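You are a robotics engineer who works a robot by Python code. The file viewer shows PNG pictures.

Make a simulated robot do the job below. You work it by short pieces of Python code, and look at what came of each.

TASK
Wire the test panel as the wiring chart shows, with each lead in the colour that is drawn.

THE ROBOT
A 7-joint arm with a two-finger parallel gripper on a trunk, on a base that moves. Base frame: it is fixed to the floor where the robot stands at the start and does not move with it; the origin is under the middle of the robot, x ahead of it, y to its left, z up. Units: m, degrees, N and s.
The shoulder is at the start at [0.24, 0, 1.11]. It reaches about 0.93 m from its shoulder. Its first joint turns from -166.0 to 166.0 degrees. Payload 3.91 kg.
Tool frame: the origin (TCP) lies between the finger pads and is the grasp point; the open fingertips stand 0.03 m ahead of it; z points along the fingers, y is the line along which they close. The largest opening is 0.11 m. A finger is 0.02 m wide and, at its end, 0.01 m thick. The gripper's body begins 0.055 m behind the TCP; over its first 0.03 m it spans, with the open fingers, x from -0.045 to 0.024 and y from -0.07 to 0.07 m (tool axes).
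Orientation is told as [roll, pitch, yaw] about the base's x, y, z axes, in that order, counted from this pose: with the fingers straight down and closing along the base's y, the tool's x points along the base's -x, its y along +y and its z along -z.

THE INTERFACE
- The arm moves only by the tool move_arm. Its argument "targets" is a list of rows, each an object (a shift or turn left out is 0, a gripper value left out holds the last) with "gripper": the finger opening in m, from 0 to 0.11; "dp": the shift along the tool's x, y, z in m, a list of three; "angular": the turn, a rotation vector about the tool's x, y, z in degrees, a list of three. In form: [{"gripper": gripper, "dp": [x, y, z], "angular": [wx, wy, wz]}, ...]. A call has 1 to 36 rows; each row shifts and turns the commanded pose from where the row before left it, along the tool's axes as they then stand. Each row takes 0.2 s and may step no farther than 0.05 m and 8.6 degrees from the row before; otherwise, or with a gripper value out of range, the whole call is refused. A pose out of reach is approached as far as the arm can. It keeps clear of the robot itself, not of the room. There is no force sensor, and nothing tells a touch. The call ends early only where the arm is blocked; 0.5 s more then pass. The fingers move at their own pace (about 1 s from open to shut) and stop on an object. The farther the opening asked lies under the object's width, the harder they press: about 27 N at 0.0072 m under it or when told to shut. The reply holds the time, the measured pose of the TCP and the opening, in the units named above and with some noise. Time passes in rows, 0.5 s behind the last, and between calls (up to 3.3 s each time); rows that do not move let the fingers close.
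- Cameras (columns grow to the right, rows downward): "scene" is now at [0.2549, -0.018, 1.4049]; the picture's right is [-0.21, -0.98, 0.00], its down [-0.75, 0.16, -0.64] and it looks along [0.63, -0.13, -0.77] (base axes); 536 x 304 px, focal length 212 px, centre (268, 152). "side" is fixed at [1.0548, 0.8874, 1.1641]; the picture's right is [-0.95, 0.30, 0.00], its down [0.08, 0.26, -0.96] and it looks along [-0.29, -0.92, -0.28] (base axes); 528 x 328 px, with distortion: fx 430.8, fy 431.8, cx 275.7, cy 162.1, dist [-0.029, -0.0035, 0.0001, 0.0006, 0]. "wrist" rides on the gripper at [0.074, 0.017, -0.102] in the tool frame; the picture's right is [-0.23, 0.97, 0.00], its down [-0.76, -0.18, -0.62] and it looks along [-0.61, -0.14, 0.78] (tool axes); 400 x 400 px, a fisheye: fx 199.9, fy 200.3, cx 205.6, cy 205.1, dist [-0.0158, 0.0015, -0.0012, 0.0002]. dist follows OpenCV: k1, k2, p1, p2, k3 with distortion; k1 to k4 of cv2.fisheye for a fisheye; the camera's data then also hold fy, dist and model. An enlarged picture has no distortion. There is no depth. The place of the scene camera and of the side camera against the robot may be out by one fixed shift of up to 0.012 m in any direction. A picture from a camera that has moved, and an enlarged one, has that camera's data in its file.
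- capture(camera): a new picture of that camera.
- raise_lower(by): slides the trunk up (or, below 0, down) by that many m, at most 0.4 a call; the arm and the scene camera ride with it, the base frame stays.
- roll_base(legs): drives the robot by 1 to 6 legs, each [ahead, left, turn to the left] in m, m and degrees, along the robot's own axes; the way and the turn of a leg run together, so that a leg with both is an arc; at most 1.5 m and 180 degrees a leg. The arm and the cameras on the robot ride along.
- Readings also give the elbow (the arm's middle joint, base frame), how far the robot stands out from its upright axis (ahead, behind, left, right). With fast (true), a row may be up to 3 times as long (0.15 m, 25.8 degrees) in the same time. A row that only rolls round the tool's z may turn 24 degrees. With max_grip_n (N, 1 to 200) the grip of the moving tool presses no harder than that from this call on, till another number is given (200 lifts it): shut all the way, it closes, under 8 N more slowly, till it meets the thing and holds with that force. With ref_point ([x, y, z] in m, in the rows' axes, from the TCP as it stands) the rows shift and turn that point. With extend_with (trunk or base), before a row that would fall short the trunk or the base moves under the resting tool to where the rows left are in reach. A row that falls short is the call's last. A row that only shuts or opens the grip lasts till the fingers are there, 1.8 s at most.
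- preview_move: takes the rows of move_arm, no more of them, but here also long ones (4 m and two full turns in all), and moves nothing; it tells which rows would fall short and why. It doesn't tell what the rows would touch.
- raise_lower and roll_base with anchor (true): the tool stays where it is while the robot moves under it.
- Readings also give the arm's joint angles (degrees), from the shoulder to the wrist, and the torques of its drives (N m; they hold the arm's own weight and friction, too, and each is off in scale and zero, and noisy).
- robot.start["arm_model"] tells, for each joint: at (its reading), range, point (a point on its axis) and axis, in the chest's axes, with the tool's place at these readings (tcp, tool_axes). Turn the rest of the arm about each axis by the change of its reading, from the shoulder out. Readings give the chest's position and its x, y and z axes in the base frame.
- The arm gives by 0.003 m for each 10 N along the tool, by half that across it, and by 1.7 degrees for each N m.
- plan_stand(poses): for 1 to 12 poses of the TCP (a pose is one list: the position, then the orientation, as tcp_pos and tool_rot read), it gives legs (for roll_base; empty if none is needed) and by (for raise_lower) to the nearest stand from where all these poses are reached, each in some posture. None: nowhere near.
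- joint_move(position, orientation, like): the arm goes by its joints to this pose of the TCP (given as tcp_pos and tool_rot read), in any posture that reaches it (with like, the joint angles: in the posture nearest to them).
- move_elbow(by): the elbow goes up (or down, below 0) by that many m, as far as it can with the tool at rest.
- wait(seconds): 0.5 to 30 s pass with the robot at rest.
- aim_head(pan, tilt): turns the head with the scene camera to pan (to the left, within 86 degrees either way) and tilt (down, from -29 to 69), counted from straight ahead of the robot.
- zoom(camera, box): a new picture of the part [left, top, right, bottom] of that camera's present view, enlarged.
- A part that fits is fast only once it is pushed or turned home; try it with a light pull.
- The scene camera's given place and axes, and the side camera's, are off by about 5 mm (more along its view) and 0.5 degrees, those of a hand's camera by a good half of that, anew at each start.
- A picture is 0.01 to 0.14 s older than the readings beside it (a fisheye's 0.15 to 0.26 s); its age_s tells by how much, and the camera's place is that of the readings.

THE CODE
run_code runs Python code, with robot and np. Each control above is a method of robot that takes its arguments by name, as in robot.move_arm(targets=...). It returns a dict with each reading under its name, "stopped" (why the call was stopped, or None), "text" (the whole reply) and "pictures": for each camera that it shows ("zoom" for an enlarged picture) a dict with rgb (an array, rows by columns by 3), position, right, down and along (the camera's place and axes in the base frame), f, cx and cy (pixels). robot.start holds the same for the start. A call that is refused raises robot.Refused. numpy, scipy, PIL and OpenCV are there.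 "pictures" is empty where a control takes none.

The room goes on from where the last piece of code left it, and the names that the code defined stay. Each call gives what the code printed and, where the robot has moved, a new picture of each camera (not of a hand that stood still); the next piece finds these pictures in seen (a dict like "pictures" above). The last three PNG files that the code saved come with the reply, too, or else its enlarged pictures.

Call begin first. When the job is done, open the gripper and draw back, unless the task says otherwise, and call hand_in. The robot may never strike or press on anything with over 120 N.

Request:
begin()

```text
The code runs in /workdir/runs/start0.
clock: 0.0
tcp_pos: [0.4821, 0.2761, 1.0997]
tool_rot: [0.0, 0.0, -0.1]
width: 0.1101
joint angles: [17.2, 109.3, -68.3, 121.0, -62.1, 97.4, -70.5]
joint torques: [0.41, 9.18, 6.52, -3.88, -0.12, -0.06, -0.16]
elbow: [0.5722, -0.0679, 1.2448]
trunk travel left (down, up): [-0.625, 0.057]
robot x, y, heading: [-0.0024, -0.0005, -0.1]
stands out: [0.644, 0.34, 0.347, 0.34]
chest position: [0.1402, -0.0003, 1.1115]
chest axes: [[1.0, 0.0, 0.0], [0.0, 1.0, 0.0], [0.0, 0.0, 1.0]]
head pan, tilt: [-12.0, 50.2]
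at 0 s; pictures: scene, wrist, side
```

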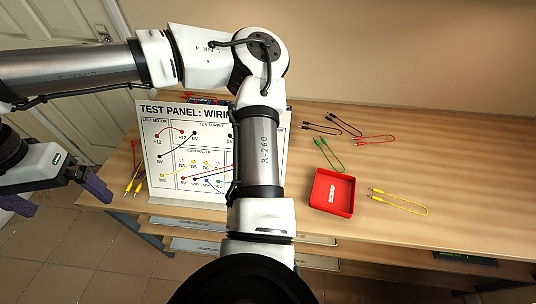

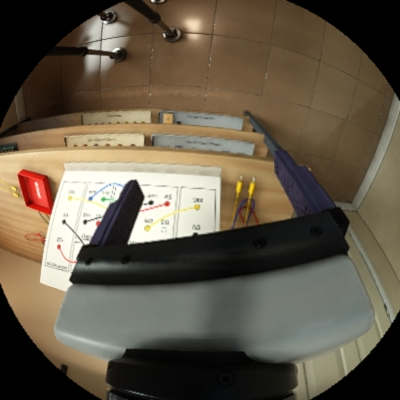

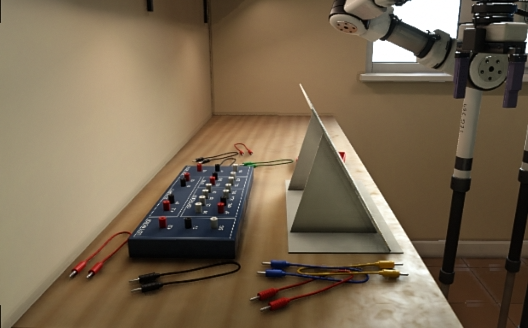

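```python
import json
print({k:(v if k!='pictures' else None) for k,v in robot.start.items()})
for c,p in robot.start['pictures'].items():
    print(c,{k:v for k,v in p.items() if k!='rgb'})
r=robot.zoom(camera='scene',box=[120,80,320,220])
print(r['text'])
r=robot.zoom(camera='side',box=[60,130,300,310])
r=robot.zoom(camera='side',box=[220,200,440,328])
```

```text
{'stopped': None, 'text': 'clock: 0.0\ntcp_pos: [0.4821, 0.2761, 1.0997]\ntool_rot: [0.0, 0.0, -0.1]\nwidth: 0.1101\njoint angles: [17.2, 109.3, -68.3, 121.0, -62.1, 97.4, -70.5]\njoint torques: [0.41, 9.18, 6.52, -3.88, -0.12, -0.06, -0.16]\nelbow: [0.5722, -0.0679, 1.2448]\ntrunk travel left (down, up): [-0.625, 0.057]\nrobot x, y, heading: [-0.0024, -0.0005, -0.1]\nstands out: [0.644, 0.34, 0.347, 0.34]\nchest position: [0.1402, -0.0003, 1.1115]\nchest axes: [[1.0, 0.0, 0.0], [0.0, 1.0, 0.0], [0.0, 0.0, 1.0]]\nhead pan, tilt: [-12.0, 50.2]', 'clock': 0.0, 'tcp_pos': [0.4821, 0.2761, 1.0997], 'tool_rot': [0.0, 0.0, -0.1], 'width': 0.1101, 'joint angles': [17.2, 109.3, -68.3, 121.0, -62.1, 97.4, -70.5], 'joint torques': [0.41, 9.18, 6.52, -3.88, -0.12, -0.06, -0.16], 'elbow': [0.5722, -0.0679, 1.2448], 'trunk travel left (down, up)': [-0.625, 0.057], 'robot x, y, heading': [-0.0024, -0.0005, -0.1], 'stands out': [0.644, 0.34, 0.347, 0.34], 'chest position': [0.1402, -0.0003, 1.1115], 'chest axes': [[1.0, 0.0, 0.0], [0.0, 1.0, 0.0], [0.0, 0.0, 1.0]], 'head pan, tilt': [-12.0, 50.2], 'pictures': None, 'arm_model': {'at': [17.17, 109.35, -68.26, 121.02, -62.11, 97.38, -70.54], 'range': [[-164.0, 164.0], [-66.0, 124.0], [-147.0, 147.0], [2.0, 147.0], [-164.0, 164.0], [-115.0, 115.0], [-172.0, 172.0]], 'point': [[0.1, 0.0, 0.1], [0.1, 0.0, 0.0], [0.1974, -0.0301, 0.0358], [0.4301, -0.0677, 0.1316], [0.4222, 0.0484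, 0.1628], [0.3413, 0.2774, 0.1943], [0.3413, 0.2774, 0.1243]], 'axis': [[0.0, 0.0, -1.0], [-0.2952, -0.9555, 0.0], [0.9015, -0.2785, 0.3313], [-0.4033, -0.263, 0.8764], [-0.3301, 0.9351, 0.1287], [-0.943, -0.3329, -0.0001], [0.0, 0.0002, -1.0]], 'slides': [False, False, False, False, False, False, False], 'tcp': [0.3413, 0.2774, -0.0107], 'tool_axes': [[-1.0, 0.0002, 0.0], [0.0002, 1.0, 0.0002], [0.0, 0.0002, -1.0]]}}
scene {'position': array([ 0.2549, -0.018 ,  1.4049]), 'right': array([-0.2076, -0.9782,  0.    ]), 'down': array([-0.7517,  0.1595, -0.6399]), 'along': array([ 0.626 , -0.1329, -0.7684]), 'f': 212.0, 'cx': 268.0, 'cy': 152.0, 'age_s': 0.03}
wrist {'position': array([0.4074, 0.2954, 1.1999]), 'right': array([2.273e-01, 9.738e-01, 2.000e-04]), 'down': array([ 0.7617, -0.1779,  0.623 ]), 'along': array([ 0.6067, -0.1414, -0.7822]), 'f': 199.9, 'cx': 205.6, 'cy': 205.1, 'fy': 200.3, 'dist': array([-0.0158,  0.0015, -0.0012,  0.0002]), 'model': 'fisheye', 'age_s': 0.232}
side {'position': array([1.0548, 0.8874, 1.1641]), 'right': array([-0.9534,  0.3017,  0.    ]), 'down': array([ 0.0836,  0.2643, -0.9608]), 'along': array([-0.2899, -0.916 , -0.2773]), 'f': 430.8, 'cx': 275.7, 'cy': 162.1, 'fy': 431.8, 'dist': array([-0.029 , -0.0035,  0.0001,  0.0006,  0.    ]), 'model': 'radial', 'age_s': 0.047}
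2.17 times; it has an f, cx and cy of its own
at 0 s; pictures: 002_zoom.png, 003_zoom.png, 004_zoom.png
```

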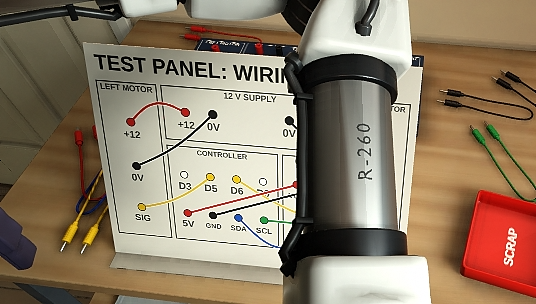

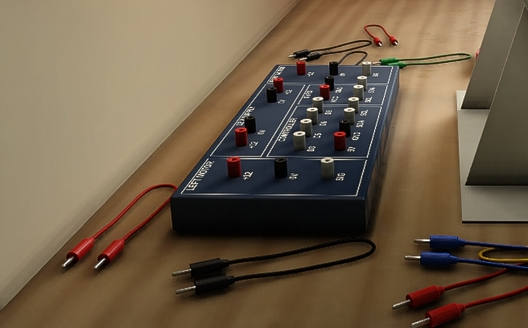

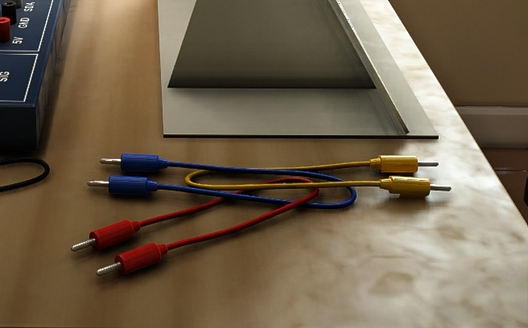

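```python
import cv2, time
from scipy.spatial.transform import Rotation as Rot
from PIL import Image
R0=np.diag([-1.,1,-1])
def rpy2R(rpy): return Rot.from_euler('xyz',rpy,degrees=True).as_matrix()@R0
def R2rpy(R): return Rot.from_matrix(R@R0.T).as_euler('xyz',degrees=True)
def ray(p,uv):
    u,v=uv
    K=np.array([[p['f'],0,p['cx']],[0,p.get('fy',p['f']),p['cy']],[0,0,1.]])
    pt=np.array([[[u,v]]],float)
    m=p.get('model')
    if m=='fisheye': x,y=cv2.fisheye.undistortPoints(pt,K,np.array(p['dist'],float))[0,0]
    elif m=='radial': x,y=cv2.undistortPoints(pt,K,np.array(p['dist'],float))[0,0]
    else: x,y=(u-p['cx'])/p['f'],(v-p['cy'])/p.get('fy',p['f'])
    d=x*np.array(p['right'])+y*np.array(p['down'])+np.array(p['along'])
    return np.array(p['position'],float),d/np.linalg.norm(d)
def proj(p,X):
    X=np.atleast_2d(np.array(X,float))-np.array(p['position'])
    C=np.stack([X@p['right'],X@p['down'],X@p['along']],1)
    K=np.array([[p['f'],0,p['cx']],[0,p.get('fy',p['f']),p['cy']],[0,0,1.]])
    m=p.get('model')
    if m=='fisheye':
        r=np.hypot(C[:,0],C[:,1]); th=np.arctan2(r,C[:,2]); k=p['dist']
        td=th*(1+k[0]*th**2+k[1]*th**4+k[2]*th**6+k[3]*th**8)
        s=td/np.maximum(r,1e-12)
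        return np.stack([K[0,0]*C[:,0]*s+K[0,2],K[1,1]*C[:,1]*s+K[1,2]],1)
    if m=='radial':
        return cv2.projectPoints(C.reshape(-1,1,3),np.zeros(3),np.zeros(3),K,np.array(p['dist'],float))[0].reshape(-1,2)
    return np.stack([K[0,0]*C[:,0]/C[:,2]+K[0,2],K[1,1]*C[:,1]/C[:,2]+K[1,2]],1)
def onz(p,uv,z):
    o,d=ray(p,uv); return o+d*(z-o[2])/d[2]
def tri(obs):
    A=np.zeros((3,3));b=np.zeros(3);rs=[]
    for p,uv in obs:
        o,d=ray(p,uv);M=np.eye(3)-np.outer(d,d);A+=M;b+=M@o;rs.append((o,M))
    X=np.linalg.solve(A,b)
    return X,[round(float(np.linalg.norm(M@(X-o))),4) for o,M in rs]
np.set_printoptions(precision=4,suppress=True,linewidth=160)
S=robot.start['pictures']
print('chart top left',tri([(S['scene'],(135.5,99.5)),(S['side'],(300,84))]))
print('yellow plug',tri([(S['scene'],(135,194)),(S['side'],(408,275))]))
print('yellow plug',tri([(S['scene'],(125,195)),(S['side'],(408,275))]))
import os; print(os.listdir('.'))
```

```text
chart top left (array([0.7894, 0.2208, 1.0782]), [0.0173, 0.0173])
yellow plug (array([0.6632, 0.3421, 0.7881]), [0.0122, 0.0122])
yellow plug (array([0.6674, 0.3624, 0.797 ]), [0.0033, 0.0033])
['now.json', '.link', '.new', '.mark', '.shown', 'printed.txt', 'pics']
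at 0 s; pictures: none, as the robot has not moved
```

```python
def save(p,name,scale=1):
    im=Image.fromarray(p['rgb'] if isinstance(p,dict) else p)
    if scale!=1: im=im.resize((int(im.width*scale),int(im.height*scale)),Image.LANCZOS)
    im.save(name)
ims=[]
for pan,tilt in [(70,45),(-70,45),(-40,65),(40,65)]:
    r=robot.aim_head(pan=pan,tilt=tilt)
    p=r['pictures'].get('scene') or robot.capture(camera='scene')['pictures']['scene']
    ims.append(p['rgb'])
save(np.vstack([np.hstack(ims[:2]),np.hstack(ims[2:])]),'look.png',1.3)
r=robot.aim_head(pan=0,tilt=45)
print(r['text'])
```

```text
clock: 9.3
tcp_pos: [0.4821, 0.2761, 1.0997]
tool_rot: [0.0, 0.0, -0.1]
width: 0.1101
joint angles: [17.2, 109.3, -68.3, 121.0, -62.1, 97.4, -70.5]
joint torques: [0.36, 9.19, 6.57, -3.89, -0.12, -0.07, -0.16]
elbow: [0.5722, -0.0679, 1.2448]
trunk travel left (down, up): [-0.625, 0.057]
robot x, y, heading: [-0.0024, -0.0005, -0.1]
stands out: [0.644, 0.34, 0.347, 0.34]
chest position: [0.1402, -0.0003, 1.1115]
chest axes: [[1.0, 0.0, 0.0], [0.0, 1.0, 0.0], [0.0, 0.0, 1.0]]
head pan, tilt: [0.1, 45.0]
at 9 s; pictures: scene, wrist, side, look.png
```

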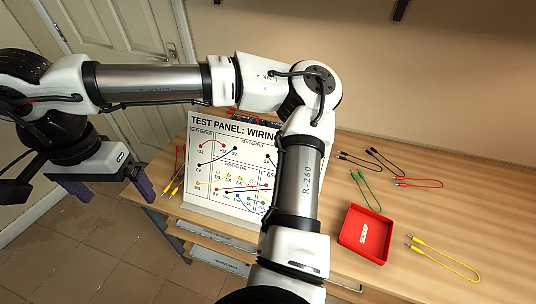

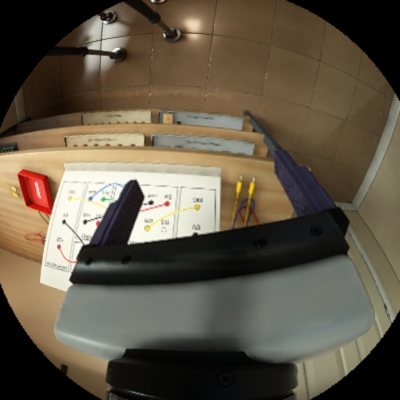

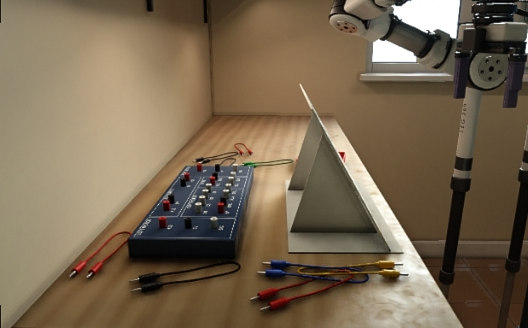

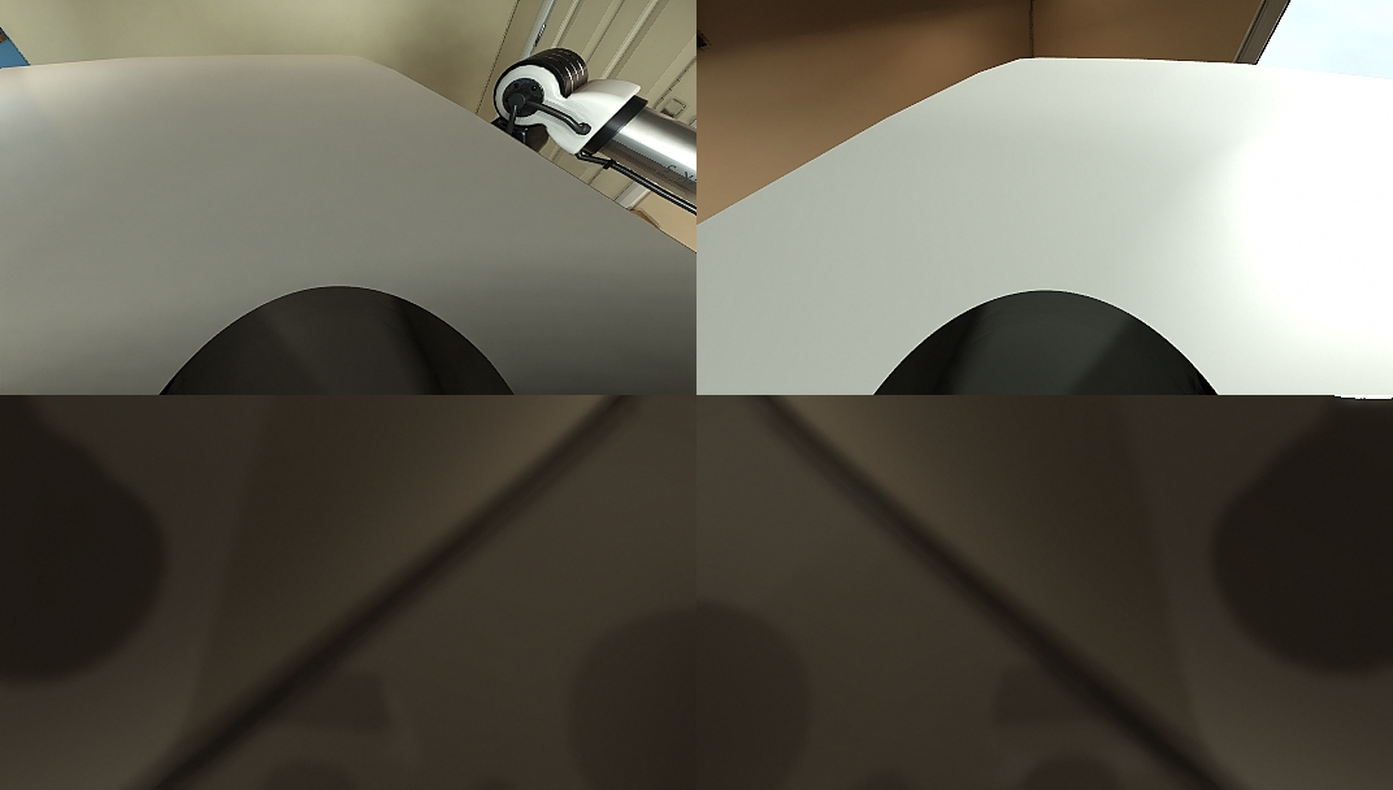

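```python
AM=robot.start['arm_model']
def fk(q,chest_p=None,chest_ax=None):
    Rm=np.eye(3);t=np.zeros(3);pts=[];axs=[]
    for i in range(7):
        p=Rm@np.array(AM['point'][i])+t; a=Rm@np.array(AM['axis'][i]); a/=np.linalg.norm(a)
        pts.append(p);axs.append(a)
        Ri=Rot.from_rotvec(a*np.radians(q[i]-AM['at'][i])).as_matrix()
        Rm=Ri@Rm; t=Ri@(t-p)+p
    tcp=Rm@np.array(AM['tcp'])+t; Rt=Rm@np.array(AM['tool_axes']).T
    pts=np.array(pts+[tcp])
    if chest_p is not None:
        A=np.array(chest_ax).T
        pts=pts@A.T+np.array(chest_p); Rt=A@Rt
    return pts,Rt
last=r
def upd(r):
    global last
    last=r
    if r.get('stopped'): print('STOPPED:',r['stopped'])
    return r
def pose(r=None):
    r=r or last
    return np.array(r['tcp_pos']),rpy2R(r['tool_rot'])
def st(r=None):
    r=r or last
    print('t',r['clock'],'tcp',r['tcp_pos'],'rot',r['tool_rot'],'w',r['width'],'q',r['joint angles'],'elbow',r['elbow'],'base',r['robot x, y, heading'],'chest',r['chest position'])
def mkrows(p0,Ra,p1,Rb,step=0.04,astep=7.5,grip=None,nmin=1):
    p0=np.array(p0,float);p1=np.array(p1,float)
    rv=Rot.from_matrix(Ra.T@Rb).as_rotvec()
    n=int(max(nmin,np.ceil(np.linalg.norm(p1-p0)/step),np.ceil(np.degrees(np.linalg.norm(rv))/astep)))
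    rows=[];Rc=Ra.copy()
    for i in range(n):
        row={'dp':[float(x) for x in Rc.T@(p1-p0)/n],'angular':[float(x) for x in np.degrees(rv)/n]}
        if grip is not None: row['gripper']=float(grip)
        rows.append(row); Rc=Rc@Rot.from_rotvec(rv/n).as_matrix()
    return rows
def run_rows(rows,**kw):
    for i in range(0,len(rows),36):
        r=upd(robot.move_arm(targets=rows[i:i+36],**kw))
        if r.get('stopped'): break
    return r
def goto(p,R=None,step=0.04,astep=7.5,grip=None,**kw):
    p0,Ra=pose()
    if R is None: R=Ra
    R=np.array(R,float)
    if R.shape==(3,): R=rpy2R(R)
    return run_rows(mkrows(p0,Ra,p,R,step,astep,grip),**kw)
def prev(p,R=None):
    p0,Ra=pose()
    if R is None: R=Ra
    R=np.array(R,float)
    if R.shape==(3,): R=rpy2R(R)
    print(robot.preview_move(targets=mkrows(p0,Ra,p,R,0.06,12))['text'])
print(fk(last['joint angles'],last['chest position'],last['chest axes']))
upd(robot.raise_lower(by=0.055)); st()
r=robot.zoom(camera='scene',box=[170,105,310,245])
prev([0.42,0.5,1.2])
prev([0.5,-0.3,1.2])
```

```text
(array([[ 0.2402, -0.0003,  1.2115],
       [ 0.2402, -0.0003,  1.1115],
       [ 0.3376, -0.0305,  1.1472],
       [ 0.5704, -0.0682,  1.2428],
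       [ 0.5626,  0.0479,  1.274 ],
       [ 0.482 ,  0.277 ,  1.3055],
       [ 0.4819,  0.277 ,  1.2355],
       [ 0.4818,  0.2769,  1.1005]]), array([[-1.    ,  0.0019, -0.0012],
       [ 0.0019,  1.    , -0.0004],
       [ 0.0012, -0.0004, -1.    ]]))
t 10.6 tcp [0.482, 0.2776, 1.154] rot [0.0, 0.0, -0.1] w 0.1101 q [17.2, 109.5, -68.1, 120.8, -61.9, 97.5, -70.7] elbow [0.57, -0.0683, 1.2975] base [-0.0024, -0.0005, -0.1] chest [0.1403, 0.0005, 1.1634]
every row is in reach
every row is in reach
at 11 s; pictures: scene, wrist, side, 016_zoom.png
```

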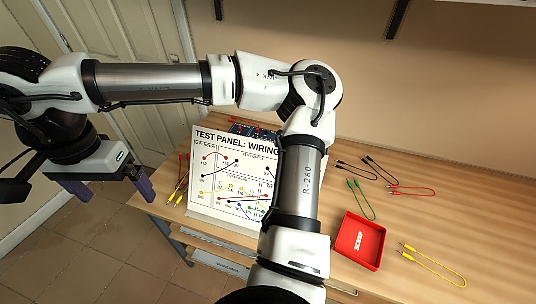

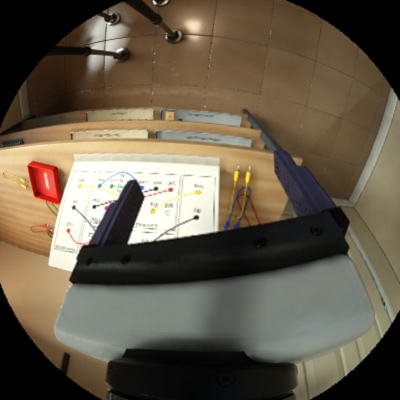

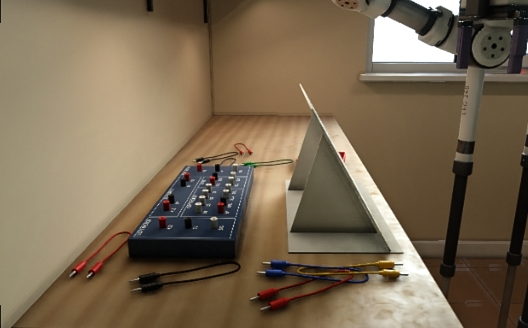

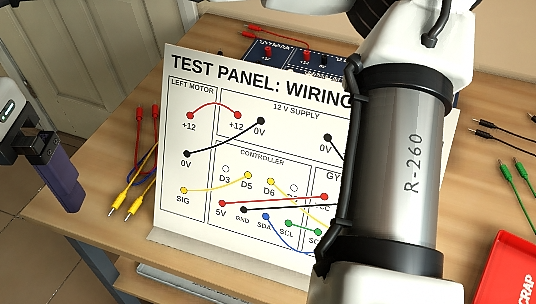

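```python
goto([0.25,0.50,1.2],[0,0,0]); st()
r=robot.zoom(camera='scene',box=[175,115,335,245])
save(r['pictures']['zoom'],'chart.png',2)
```

```text
t 12.8 tcp [0.2489, 0.4981, 1.1978] rot [-0.2, -0.1, 0.0] w 0.1101 q [-38.0, 115.3, -78.2, 91.6, -63.9, 100.1, -45.4] elbow [0.4723, 0.2263, 1.3243] base [-0.0024, -0.0005, -0.1] chest [0.1401, 0.0006, 1.1653]
at 13 s; pictures: scene, wrist, side, chart.png
```

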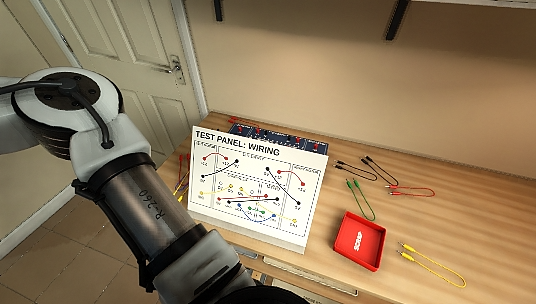

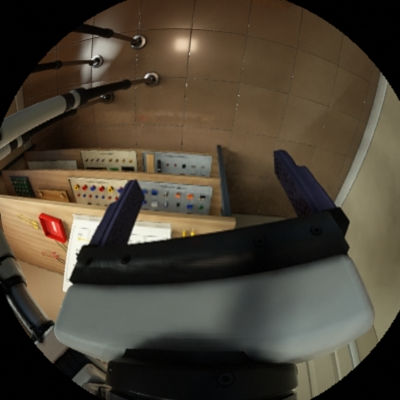

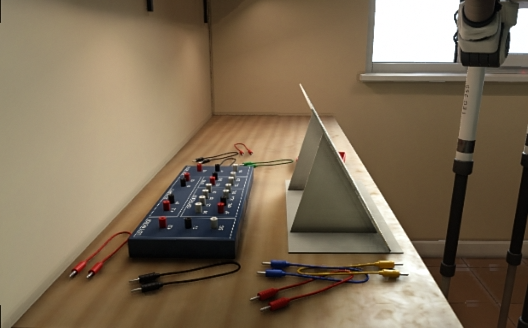

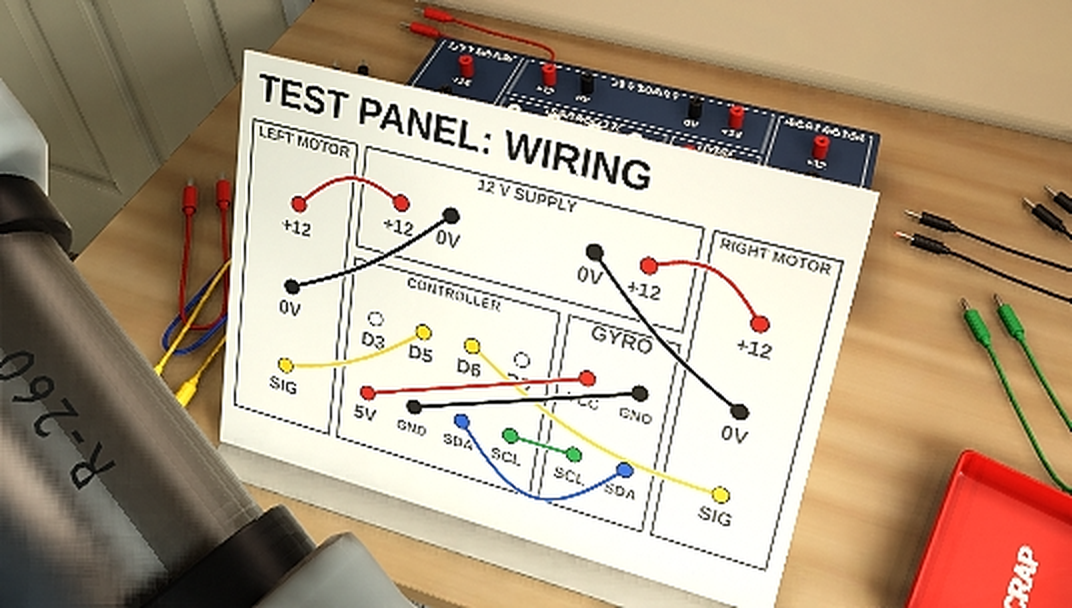

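```python
r=robot.zoom(camera='scene',box=[205,170,295,230]); save(r['pictures']['zoom'],'a.png',2)
r=robot.zoom(camera='scene',box=[325,145,445,225]); save(r['pictures']['zoom'],'b.png',2)
r=robot.zoom(camera='scene',box=[330,200,480,295]); save(r['pictures']['zoom'],'c.png',2)
```

```text
at 13 s; pictures: a.png, b.png, c.png
```

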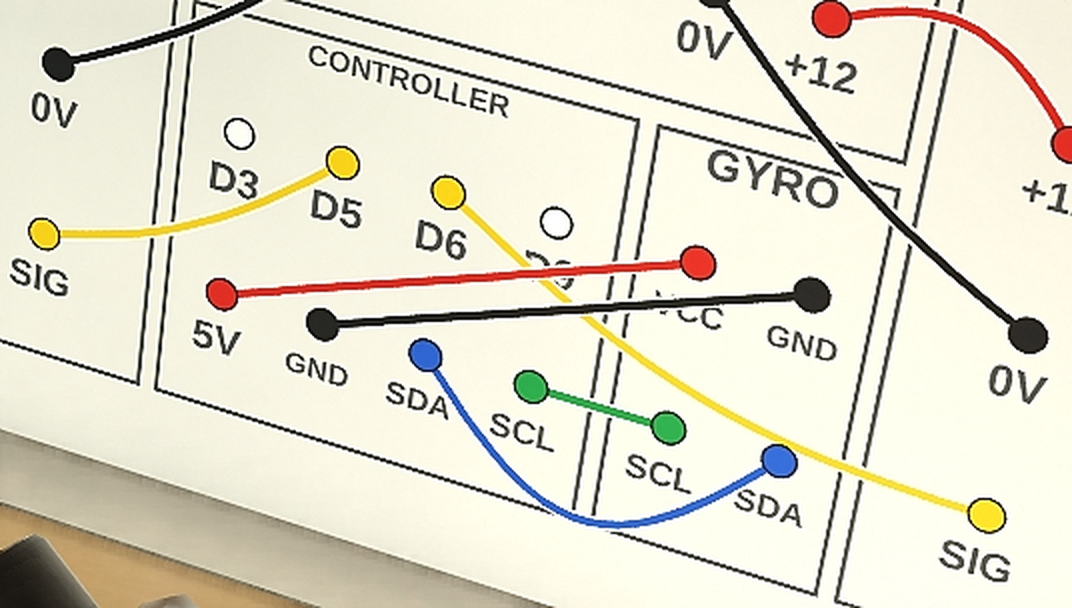

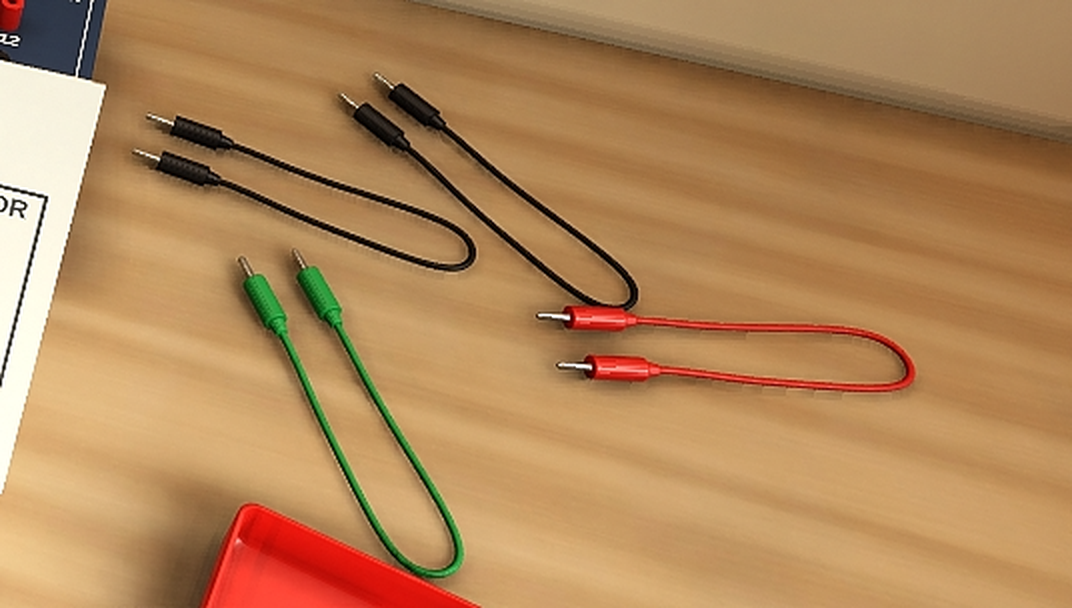

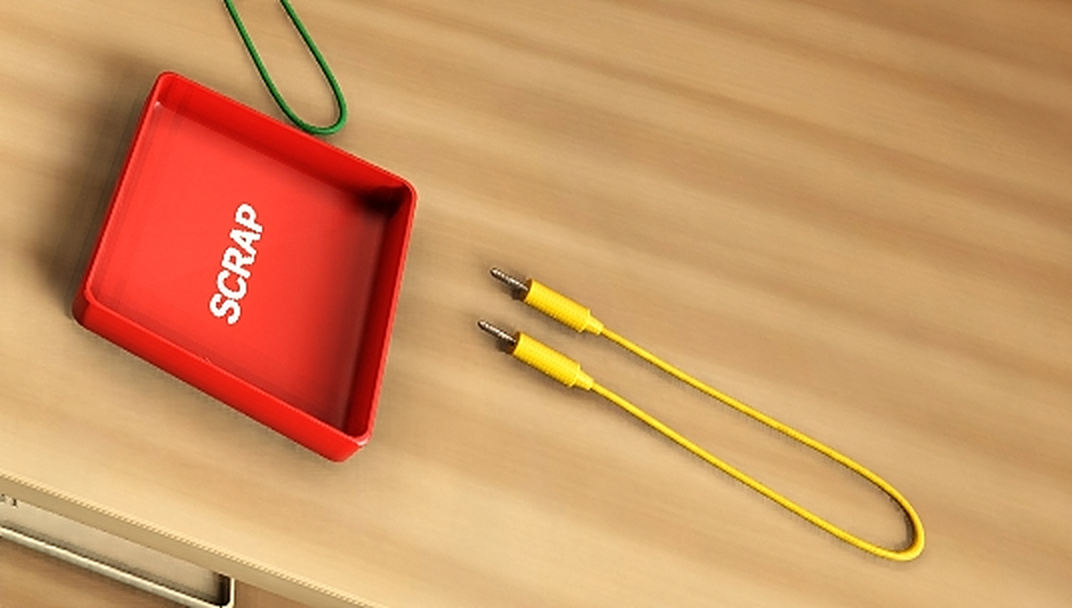

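```python
zs=robot.zoom(camera='scene',box=[150,100,340,207])['pictures']['zoom']; save(zs,'a.png',2)
zd=robot.zoom(camera='side',box=[60,120,300,300])['pictures']['zoom']; save(zd,'b.png',2)
zd2=robot.zoom(camera='side',box=[230,70,470,328])['pictures']['zoom']; save(zd2,'c.png',2)
for z in (zs,zd,zd2): print(z['rgb'].shape,{k:v for k,v in z.items() if k!='rgb'})
```

```text
(304, 536, 3) {'position': array([0.2625, 0.0002, 1.4684]), 'right': array([ 0.0008, -1.    ,  0.0001]), 'down': array([-0.7068, -0.0006, -0.7074]), 'along': array([ 0.7074,  0.0005, -0.7068]), 'f': 597.9, 'cx': 332.9, 'cy': 147.8, 'age_s': 0.016}
(328, 528, 3) {'position': array([1.0548, 0.8874, 1.1641]), 'right': array([-0.9534,  0.3017,  0.    ]), 'down': array([ 0.0836,  0.2643, -0.9608]), 'along': array([-0.2899, -0.916 , -0.2773]), 'f': 779.4, 'cx': 439.4, 'cy': 76.5, 'age_s': 0.033}
(328, 528, 3) {'position': array([1.0548, 0.8874, 1.1641]), 'right': array([-0.9534,  0.3017,  0.    ]), 'down': array([ 0.0836,  0.2643, -0.9608]), 'along': array([-0.2899, -0.916 , -0.2773]), 'f': 544.7, 'cx': 173.0, 'cy': 116.9, 'age_s': 0.033}
at 13 s; pictures: a.png, b.png, c.png
```

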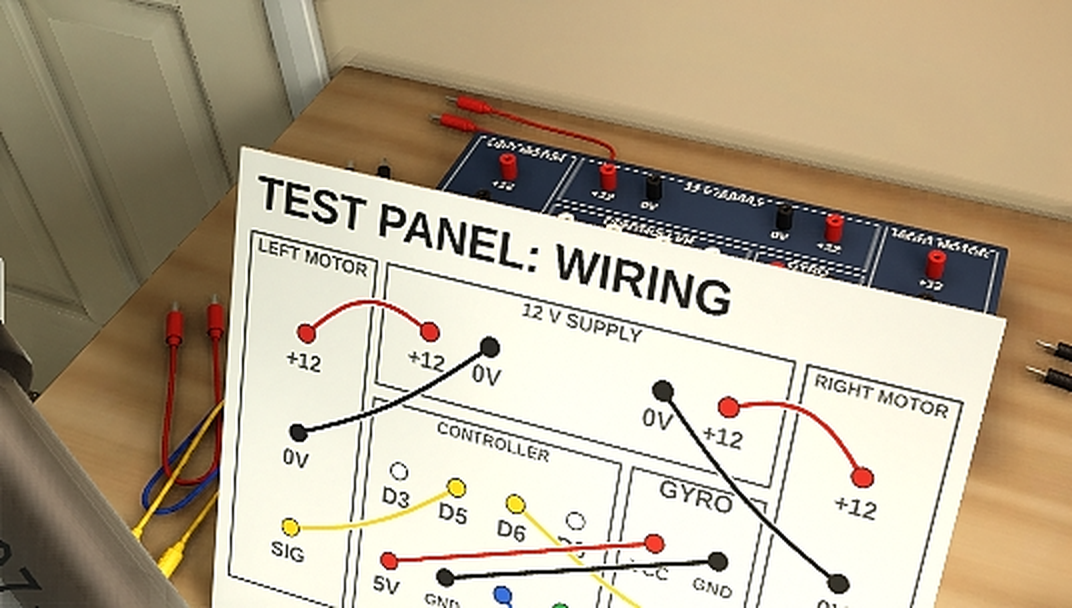

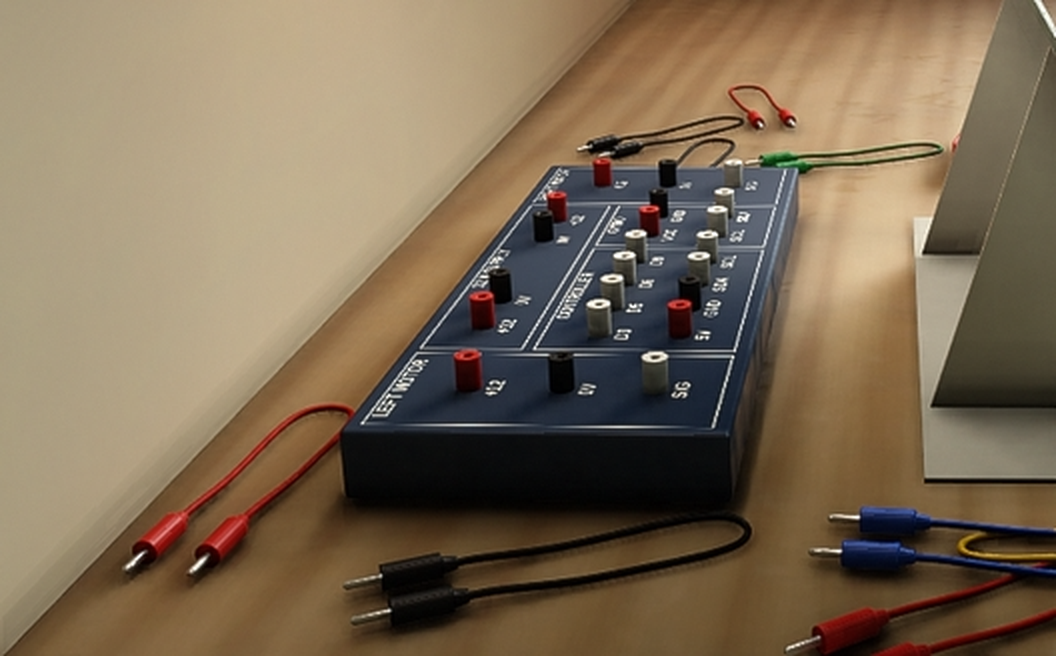

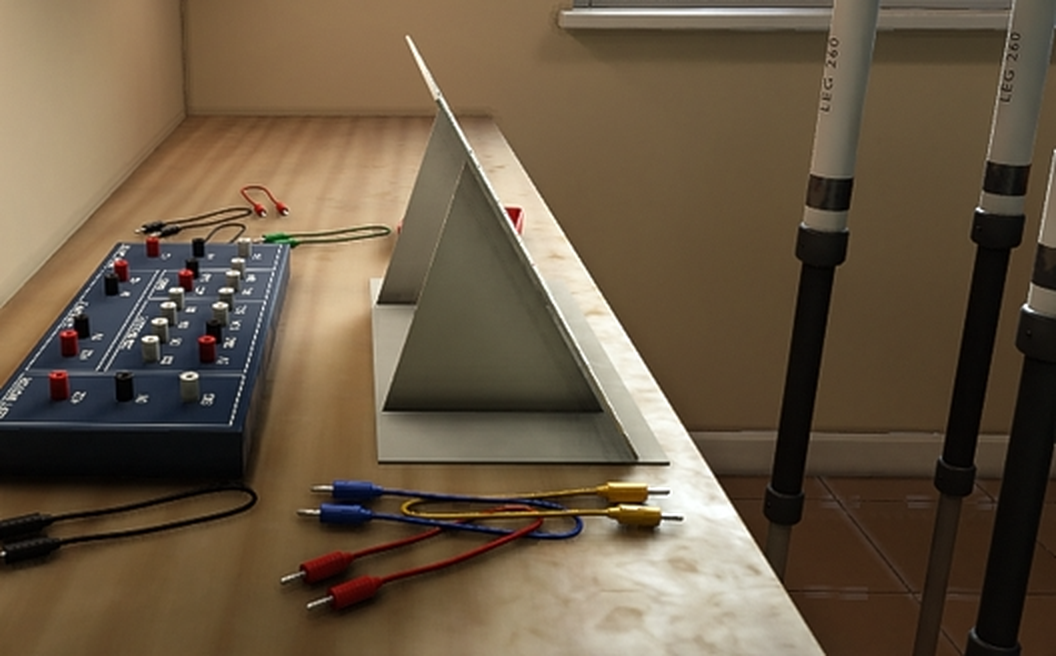

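```python
def h(u,v,s=2): return ((u+0.5)/s-0.5,(v+0.5)/s-0.5)
print('chart TL',tri([(zs,h(241,147)),(zd2,h(438,97))]))
print('chart TR',tri([(zs,h(1006,320)),(zd2,h(408,36))]))
print('L+12',tri([(zs,h(507,158)),(zd,h(467,355))]))
print('S+12',tri([(zs,h(608,168)),(zd,h(482,296))]))
print('S+12r',tri([(zs,h(835,219)),(zd,h(556,195))]))
print('R+12',tri([(zs,h(938,256)),(zd,h(602,161))]))
print('panel back left',tri([(zs,h(477,132)),(zd,h(343,428))]))
print('panel back right',tri([(zs,h(1008,246)),(zd,h(550,168))]))
print('red plug',tri([(zs,h(470,104)),(zd,h(162,535))]))
print('red plug',tri([(zs,h(455,122)),(zd,h(222,537))]))
print('red plug near',tri([(zs,h(214,318)),(zd2,h(322,569))]))
print('red plug near',tri([(zs,h(175,327)),(zd2,h(354,592))]))
sc=seen['scene']
zt=0.79
for n,uv in dict(fl=(126,195),fr=(420,303),bl=(211,111),br=(535,187)).items(): print(n,onz(sc,uv,zt))
print('corner',onz(zs,h(344,66),zt))
for n,uv in dict(basebl=(378,463),basefl=(668,464),basebr=(370,279),tf1=(825,655),tf2=(495,118),tb=(187,116),tb2=(0,310)).items(): print(n,onz(zd2,h(*uv),zt))
for n,uv in dict(bl=(345,497),fl=(730,502)).items(): print(n,onz(zd,h(*uv),zt))
```

```text
chart TL (array([0.7892, 0.2378, 1.0559]), [0.0024, 0.0024])
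chart TR (array([ 0.6591, -0.1618,  1.0526]), [0.0026, 0.0026])
L+12 (array([1.0357, 0.1327, 0.8518]), [0.0033, 0.0033])
S+12 (array([1.023 , 0.0493, 0.8512]), [0.0035, 0.0035])
S+12r (array([ 0.9626, -0.1299,  0.8496]), [0.0032, 0.0032])
R+12 (array([ 0.9216, -0.2038,  0.8489]), [0.003, 0.003])
panel back left (array([1.0952, 0.1656, 0.8347]), [0.002, 0.002])
panel back right (array([ 0.9534, -0.2669,  0.8291]), [0.0036, 0.0036])
red plug (array([1.1767, 0.1851, 0.8037]), [0.0034, 0.0034])
red plug (array([1.1502, 0.1957, 0.8034]), [0.0028, 0.0028])
red plug near (array([0.9025, 0.3517, 0.8017]), [0.0025, 0.0025])
red plug near (array([0.8921, 0.3791, 0.8021]), [0.0029, 0.0029])
fl [0.7121 0.5349 0.79  ]
fr [ 0.3771 -0.4015  0.79  ]
bl [1.2668 0.3209 0.79  ]
br [ 0.75  -1.037  0.79 ]
corner [1.2648 0.3213 0.79  ]
basebl [0.8206 0.2222 0.79  ]
basefl [0.6232 0.2862 0.79  ]
basebr [ 0.6921 -0.174   0.79  ]
tf1 [0.6645 0.4942 0.79  ]
tf2 [ 0.1368 -1.0461  0.79  ]
tb [ 0.7101 -1.2514  0.79  ]
tb2 [ 1.0756 -0.1929  0.79  ]
bl [1.0971 0.1521 0.79  ]
fl [0.918 0.214 0.79 ]
at 13 s; pictures: none, as the robot has not moved
```

```python
ims=[];P=[]
for pan,tilt in [(-18,5),(20,20),(-45,30),(-18,60)]:
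    upd(robot.aim_head(pan=pan,tilt=tilt))
    p=robot.capture(camera='scene')['pictures']['scene'];P.append(p)
    ims.append(p['rgb'])
save(np.vstack([np.hstack(ims[:2]),np.hstack(ims[2:])]),'look.png',1.3)
upd(robot.aim_head(pan=-10,tilt=45))
```

```text
at 20 s; pictures: scene, wrist, side, look.png
```

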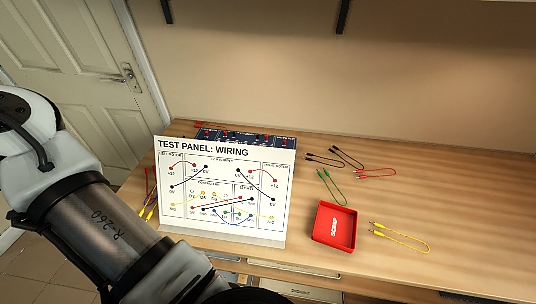

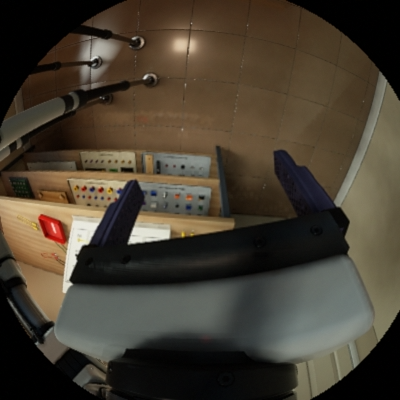

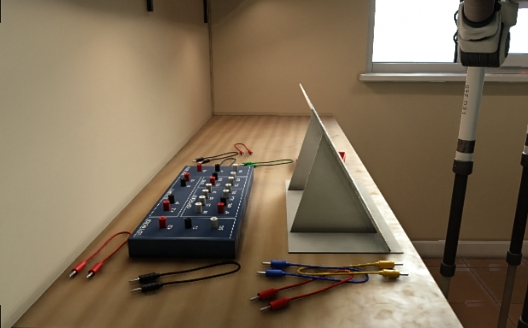

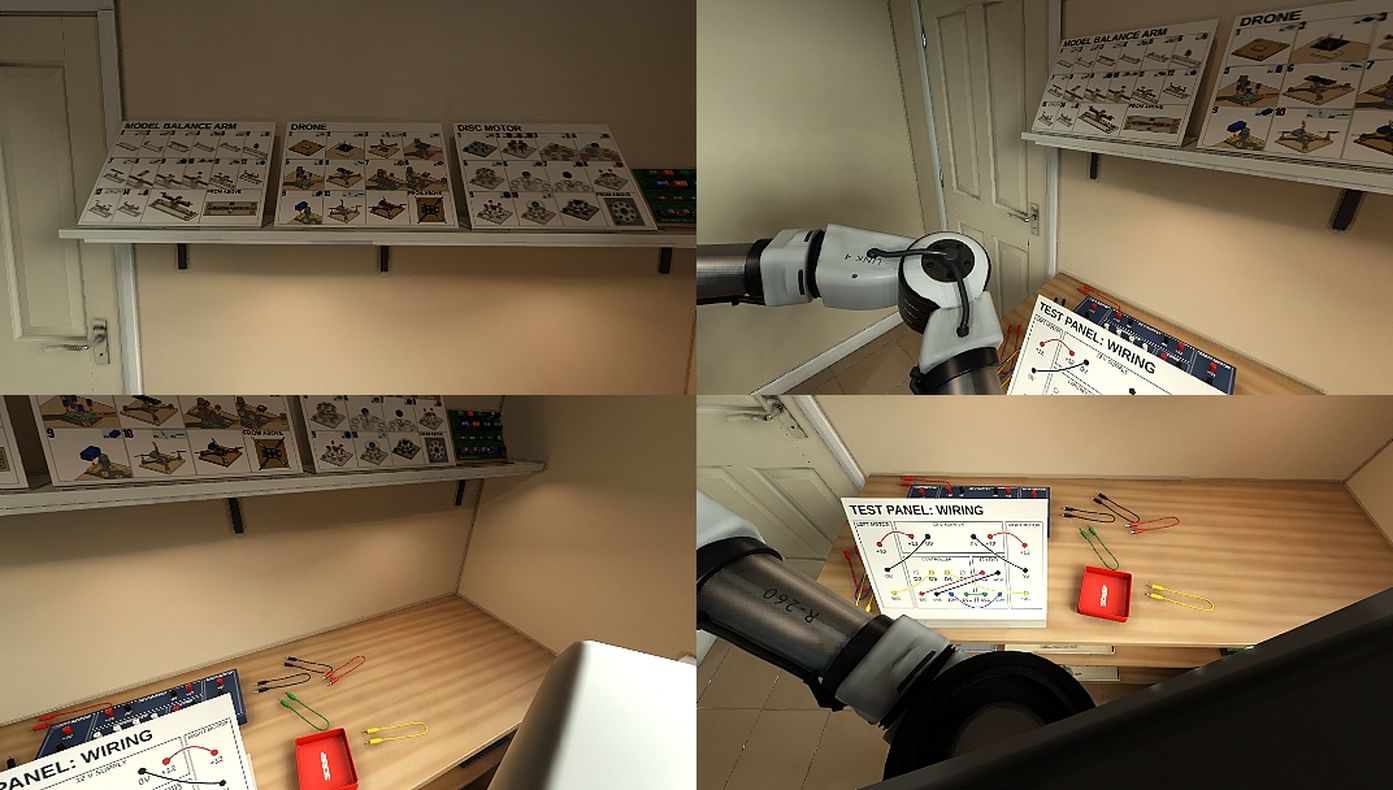

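```python
PH=-18.2
RT=Rot.from_euler('z',PH,degrees=True).as_matrix()
def T2B(p): return RT@np.array(p,float)
def B2T(p): return np.array(p,float)@RT
def drive(u,v,hd=0.0,**kw):
    x,y,th=last['robot x, y, heading']
    tgt=T2B([u,v,0]); d=tgt[:2]-[x,y]
    dth=PH+hd-th
    c,s=np.cos(np.radians(th+dth)),np.sin(np.radians(th+dth))
    legs=[]
    if abs(dth)>0.7: legs.append([0,0,float(dth)])
    else: c,s=np.cos(np.radians(th)),np.sin(np.radians(th))
    legs.append([float(c*d[0]+s*d[1]),float(-s*d[0]+c*d[1]),0])
    return upd(robot.roll_base(legs=legs,**kw))
drive(0.08,0.27); st()
print(B2T(list(last['robot x, y, heading'][:2])+[0]))
upd(robot.aim_head(pan=0,tilt=20))
p2=robot.capture(camera='scene')['pictures']['scene']
save(np.vstack([P[0]['rgb'],p2['rgb']]),'look.png',2)
upd(robot.aim_head(pan=0,tilt=48))
```

```text
t 23.8 tcp [0.5571, 0.6209, 1.1993] rot [0.0, 0.0, -18.6] w 0.1101 q [-37.9, 115.3, -78.1, 91.7, -63.9, 100.0, -45.4] elbow [0.6817, 0.2908, 1.3278] base [0.1644, 0.2241, -18.6] chest [0.2971, 0.1828, 1.1648]
[0.0862 0.2642 0.    ]
at 26 s; pictures: scene, wrist, side, look.png
```

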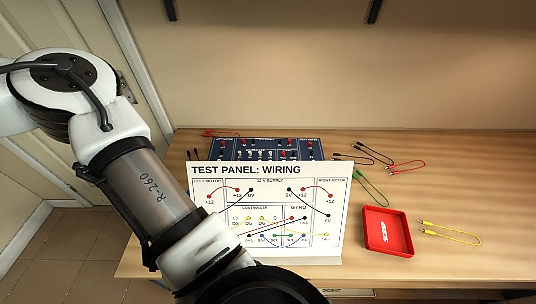

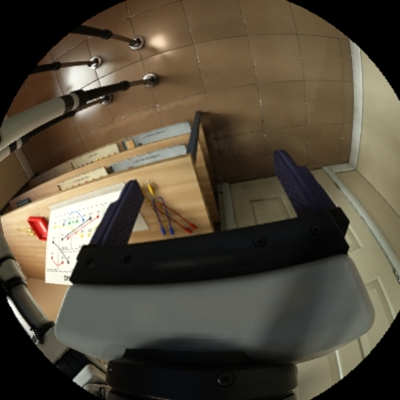

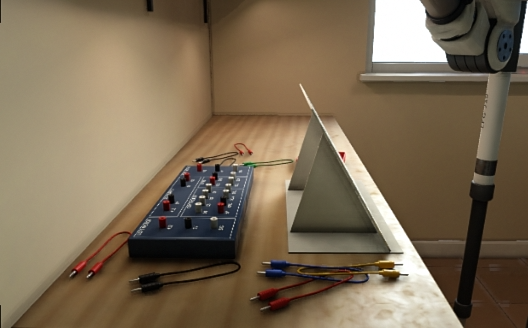

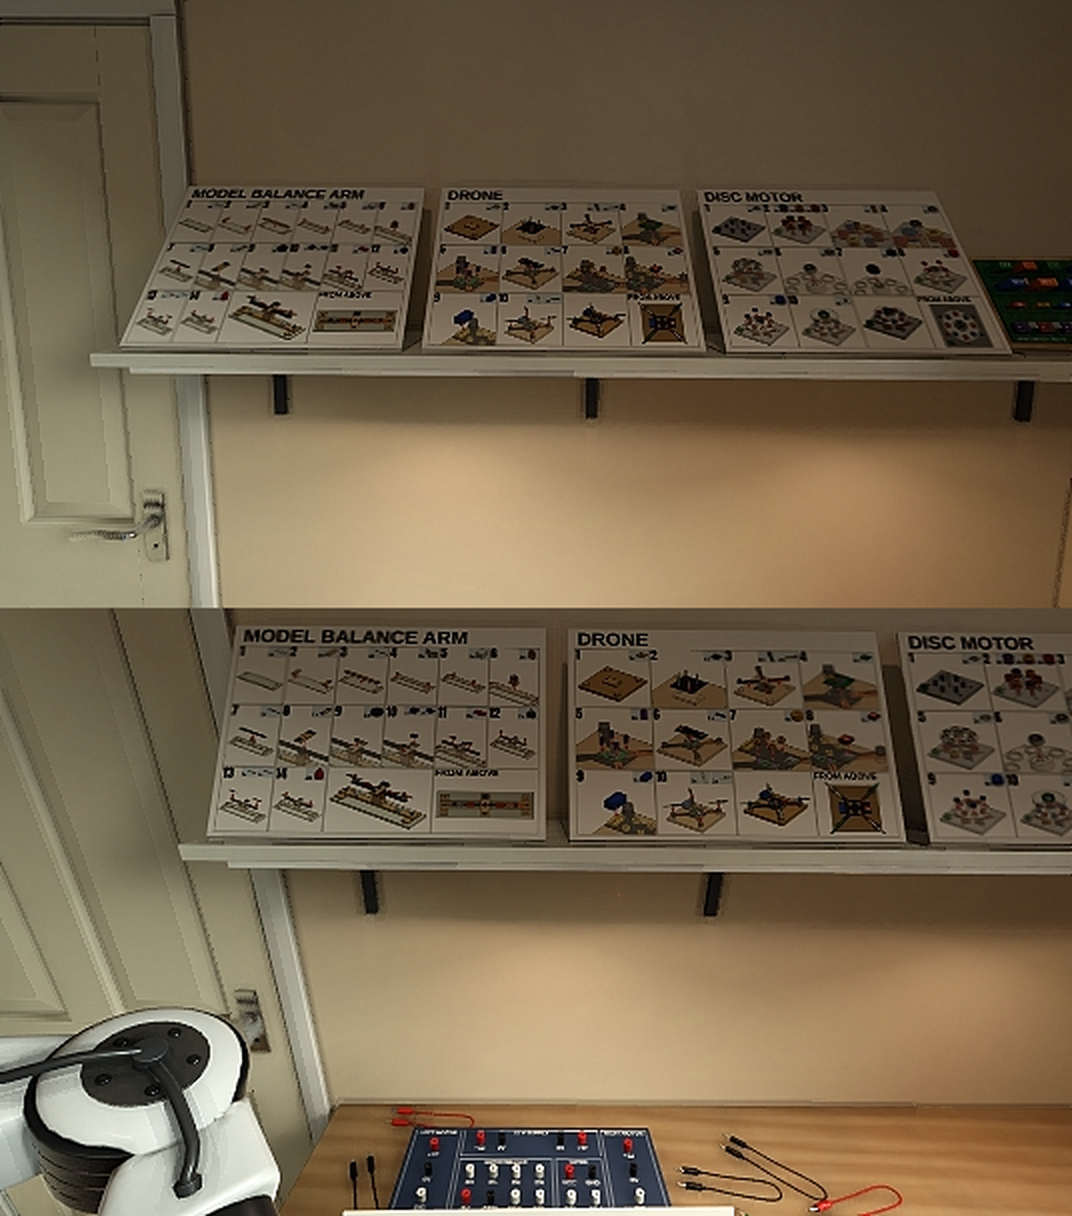

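```python
for n,a,b in [('shelf corner',(90,364),(180,858-608)),('lamp',(130,373),(228,867-608)),('br1',(281,413),(372,912-608)),('br2',(592,417),(711,915-608))]:
    X,e=tri([(P[0],h(*a)),(p2,h(*b))]); print(n,B2T(X),e)
zp=robot.zoom(camera='scene',box=[200,112,335,188])['pictures']['zoom']; save(zp,'a.png',2)
zl=robot.zoom(camera='scene',box=[325,125,445,215])['pictures']['zoom']; save(zl,'b.png',2)
```

```text
shelf corner [0.8502 0.6796 1.4047] [0.0015, 0.0015]
lamp [0.8596 0.6337 1.3906] [0.0005, 0.0005]
br1 [1.0786 0.5582 1.2544] [0.0012, 0.0012]
br2 [ 1.083  -0.0536  1.2456] [0.0011, 0.0011]
at 26 s; pictures: a.png, b.png
```

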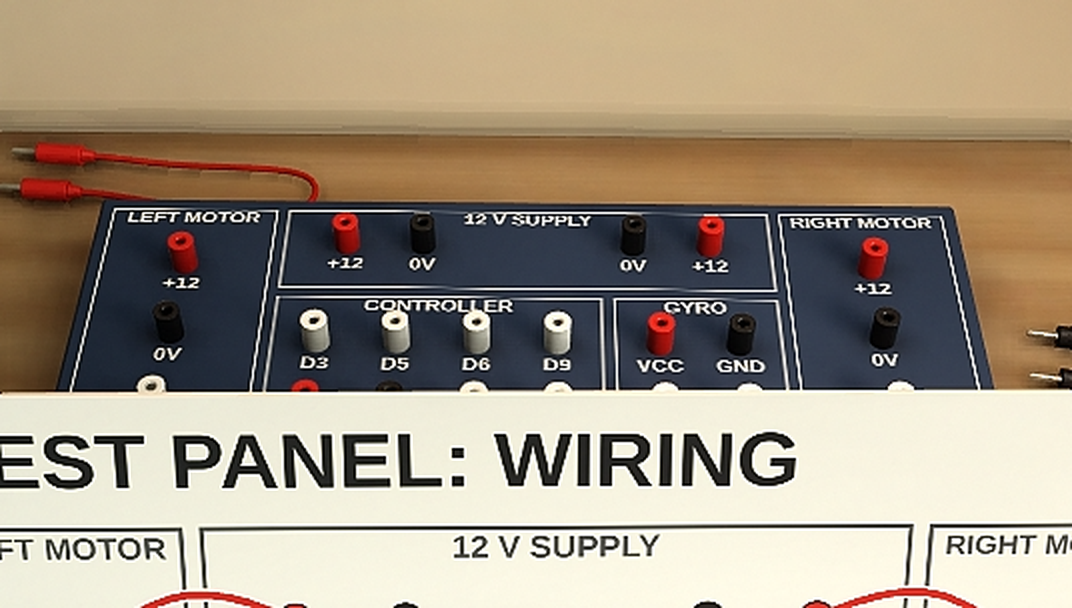

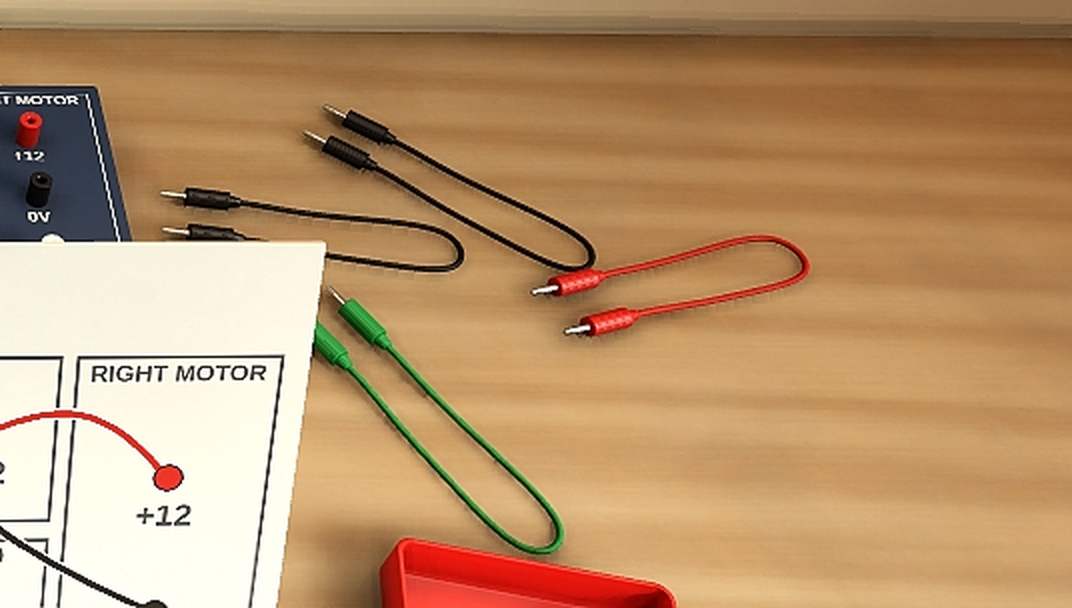

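```python
def RTool(yaw=0,tilt=0):
    # table-frame yaw; tilt>0 swings the fingers toward the tool's -x side (camera goes under)
    return RT@Rot.from_euler('z',yaw,degrees=True).as_matrix()@R0@Rot.from_euler('y',-tilt,degrees=True).as_matrix()
def gt(p,R=None,**kw): return goto(T2B(p),R,**kw)
def stt():
    p,R=pose(); pts,_=fk(last['joint angles'],last['chest position'],last['chest axes'])
    print('t',last['clock'],'T tcp',B2T(p),'z',B2T(R[:,2]).round(3),'x',B2T(R[:,0]).round(3),'w',last['width'],'q',last['joint angles'],'elb',B2T(last['elbow']).round(3),'wr',B2T(pts[5]).round(3))
p0,Ra=pose()
pv=robot.preview_move(targets=mkrows(p0,Ra,T2B([0.70,0.70,1.03]),RTool(0),0.06,12)); print(pv)
gt([0.62,0.68,1.15],RTool(0)); stt()
gt([0.70,0.68,0.98],RTool(0),grip=0.03); stt()
z1=robot.zoom(camera='side',box=[180,0,440,260])['pictures']['zoom']; save(z1,'a.png',2)
```

```text
{'stopped': None, 'text': 'every row is in reach', 'every row is in reach': '', 'pictures': {}}
t 28.4 T tcp [0.6206 0.679  1.1492] z [-0.003  0.002 -1.   ] x [-1.    -0.003  0.003] w 0.1101 q [-4.9, 105.5, -76.1, 94.5, -72.9, 101.9, -77.4] elb [0.666 0.327 1.268] wr [0.621 0.678 1.355]
t 30.0 T tcp [0.6993 0.6784 0.9812] z [ 0.002 -0.003 -1.   ] x [-1.     0.    -0.002] w 0.0302 q [-2.8, 93.0, -90.1, 90.6, -87.1, 90.1, -87.0] elb [0.681 0.319 1.188] wr [0.698 0.679 1.185]
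at 30 s; pictures: scene, wrist, side, a.png
```

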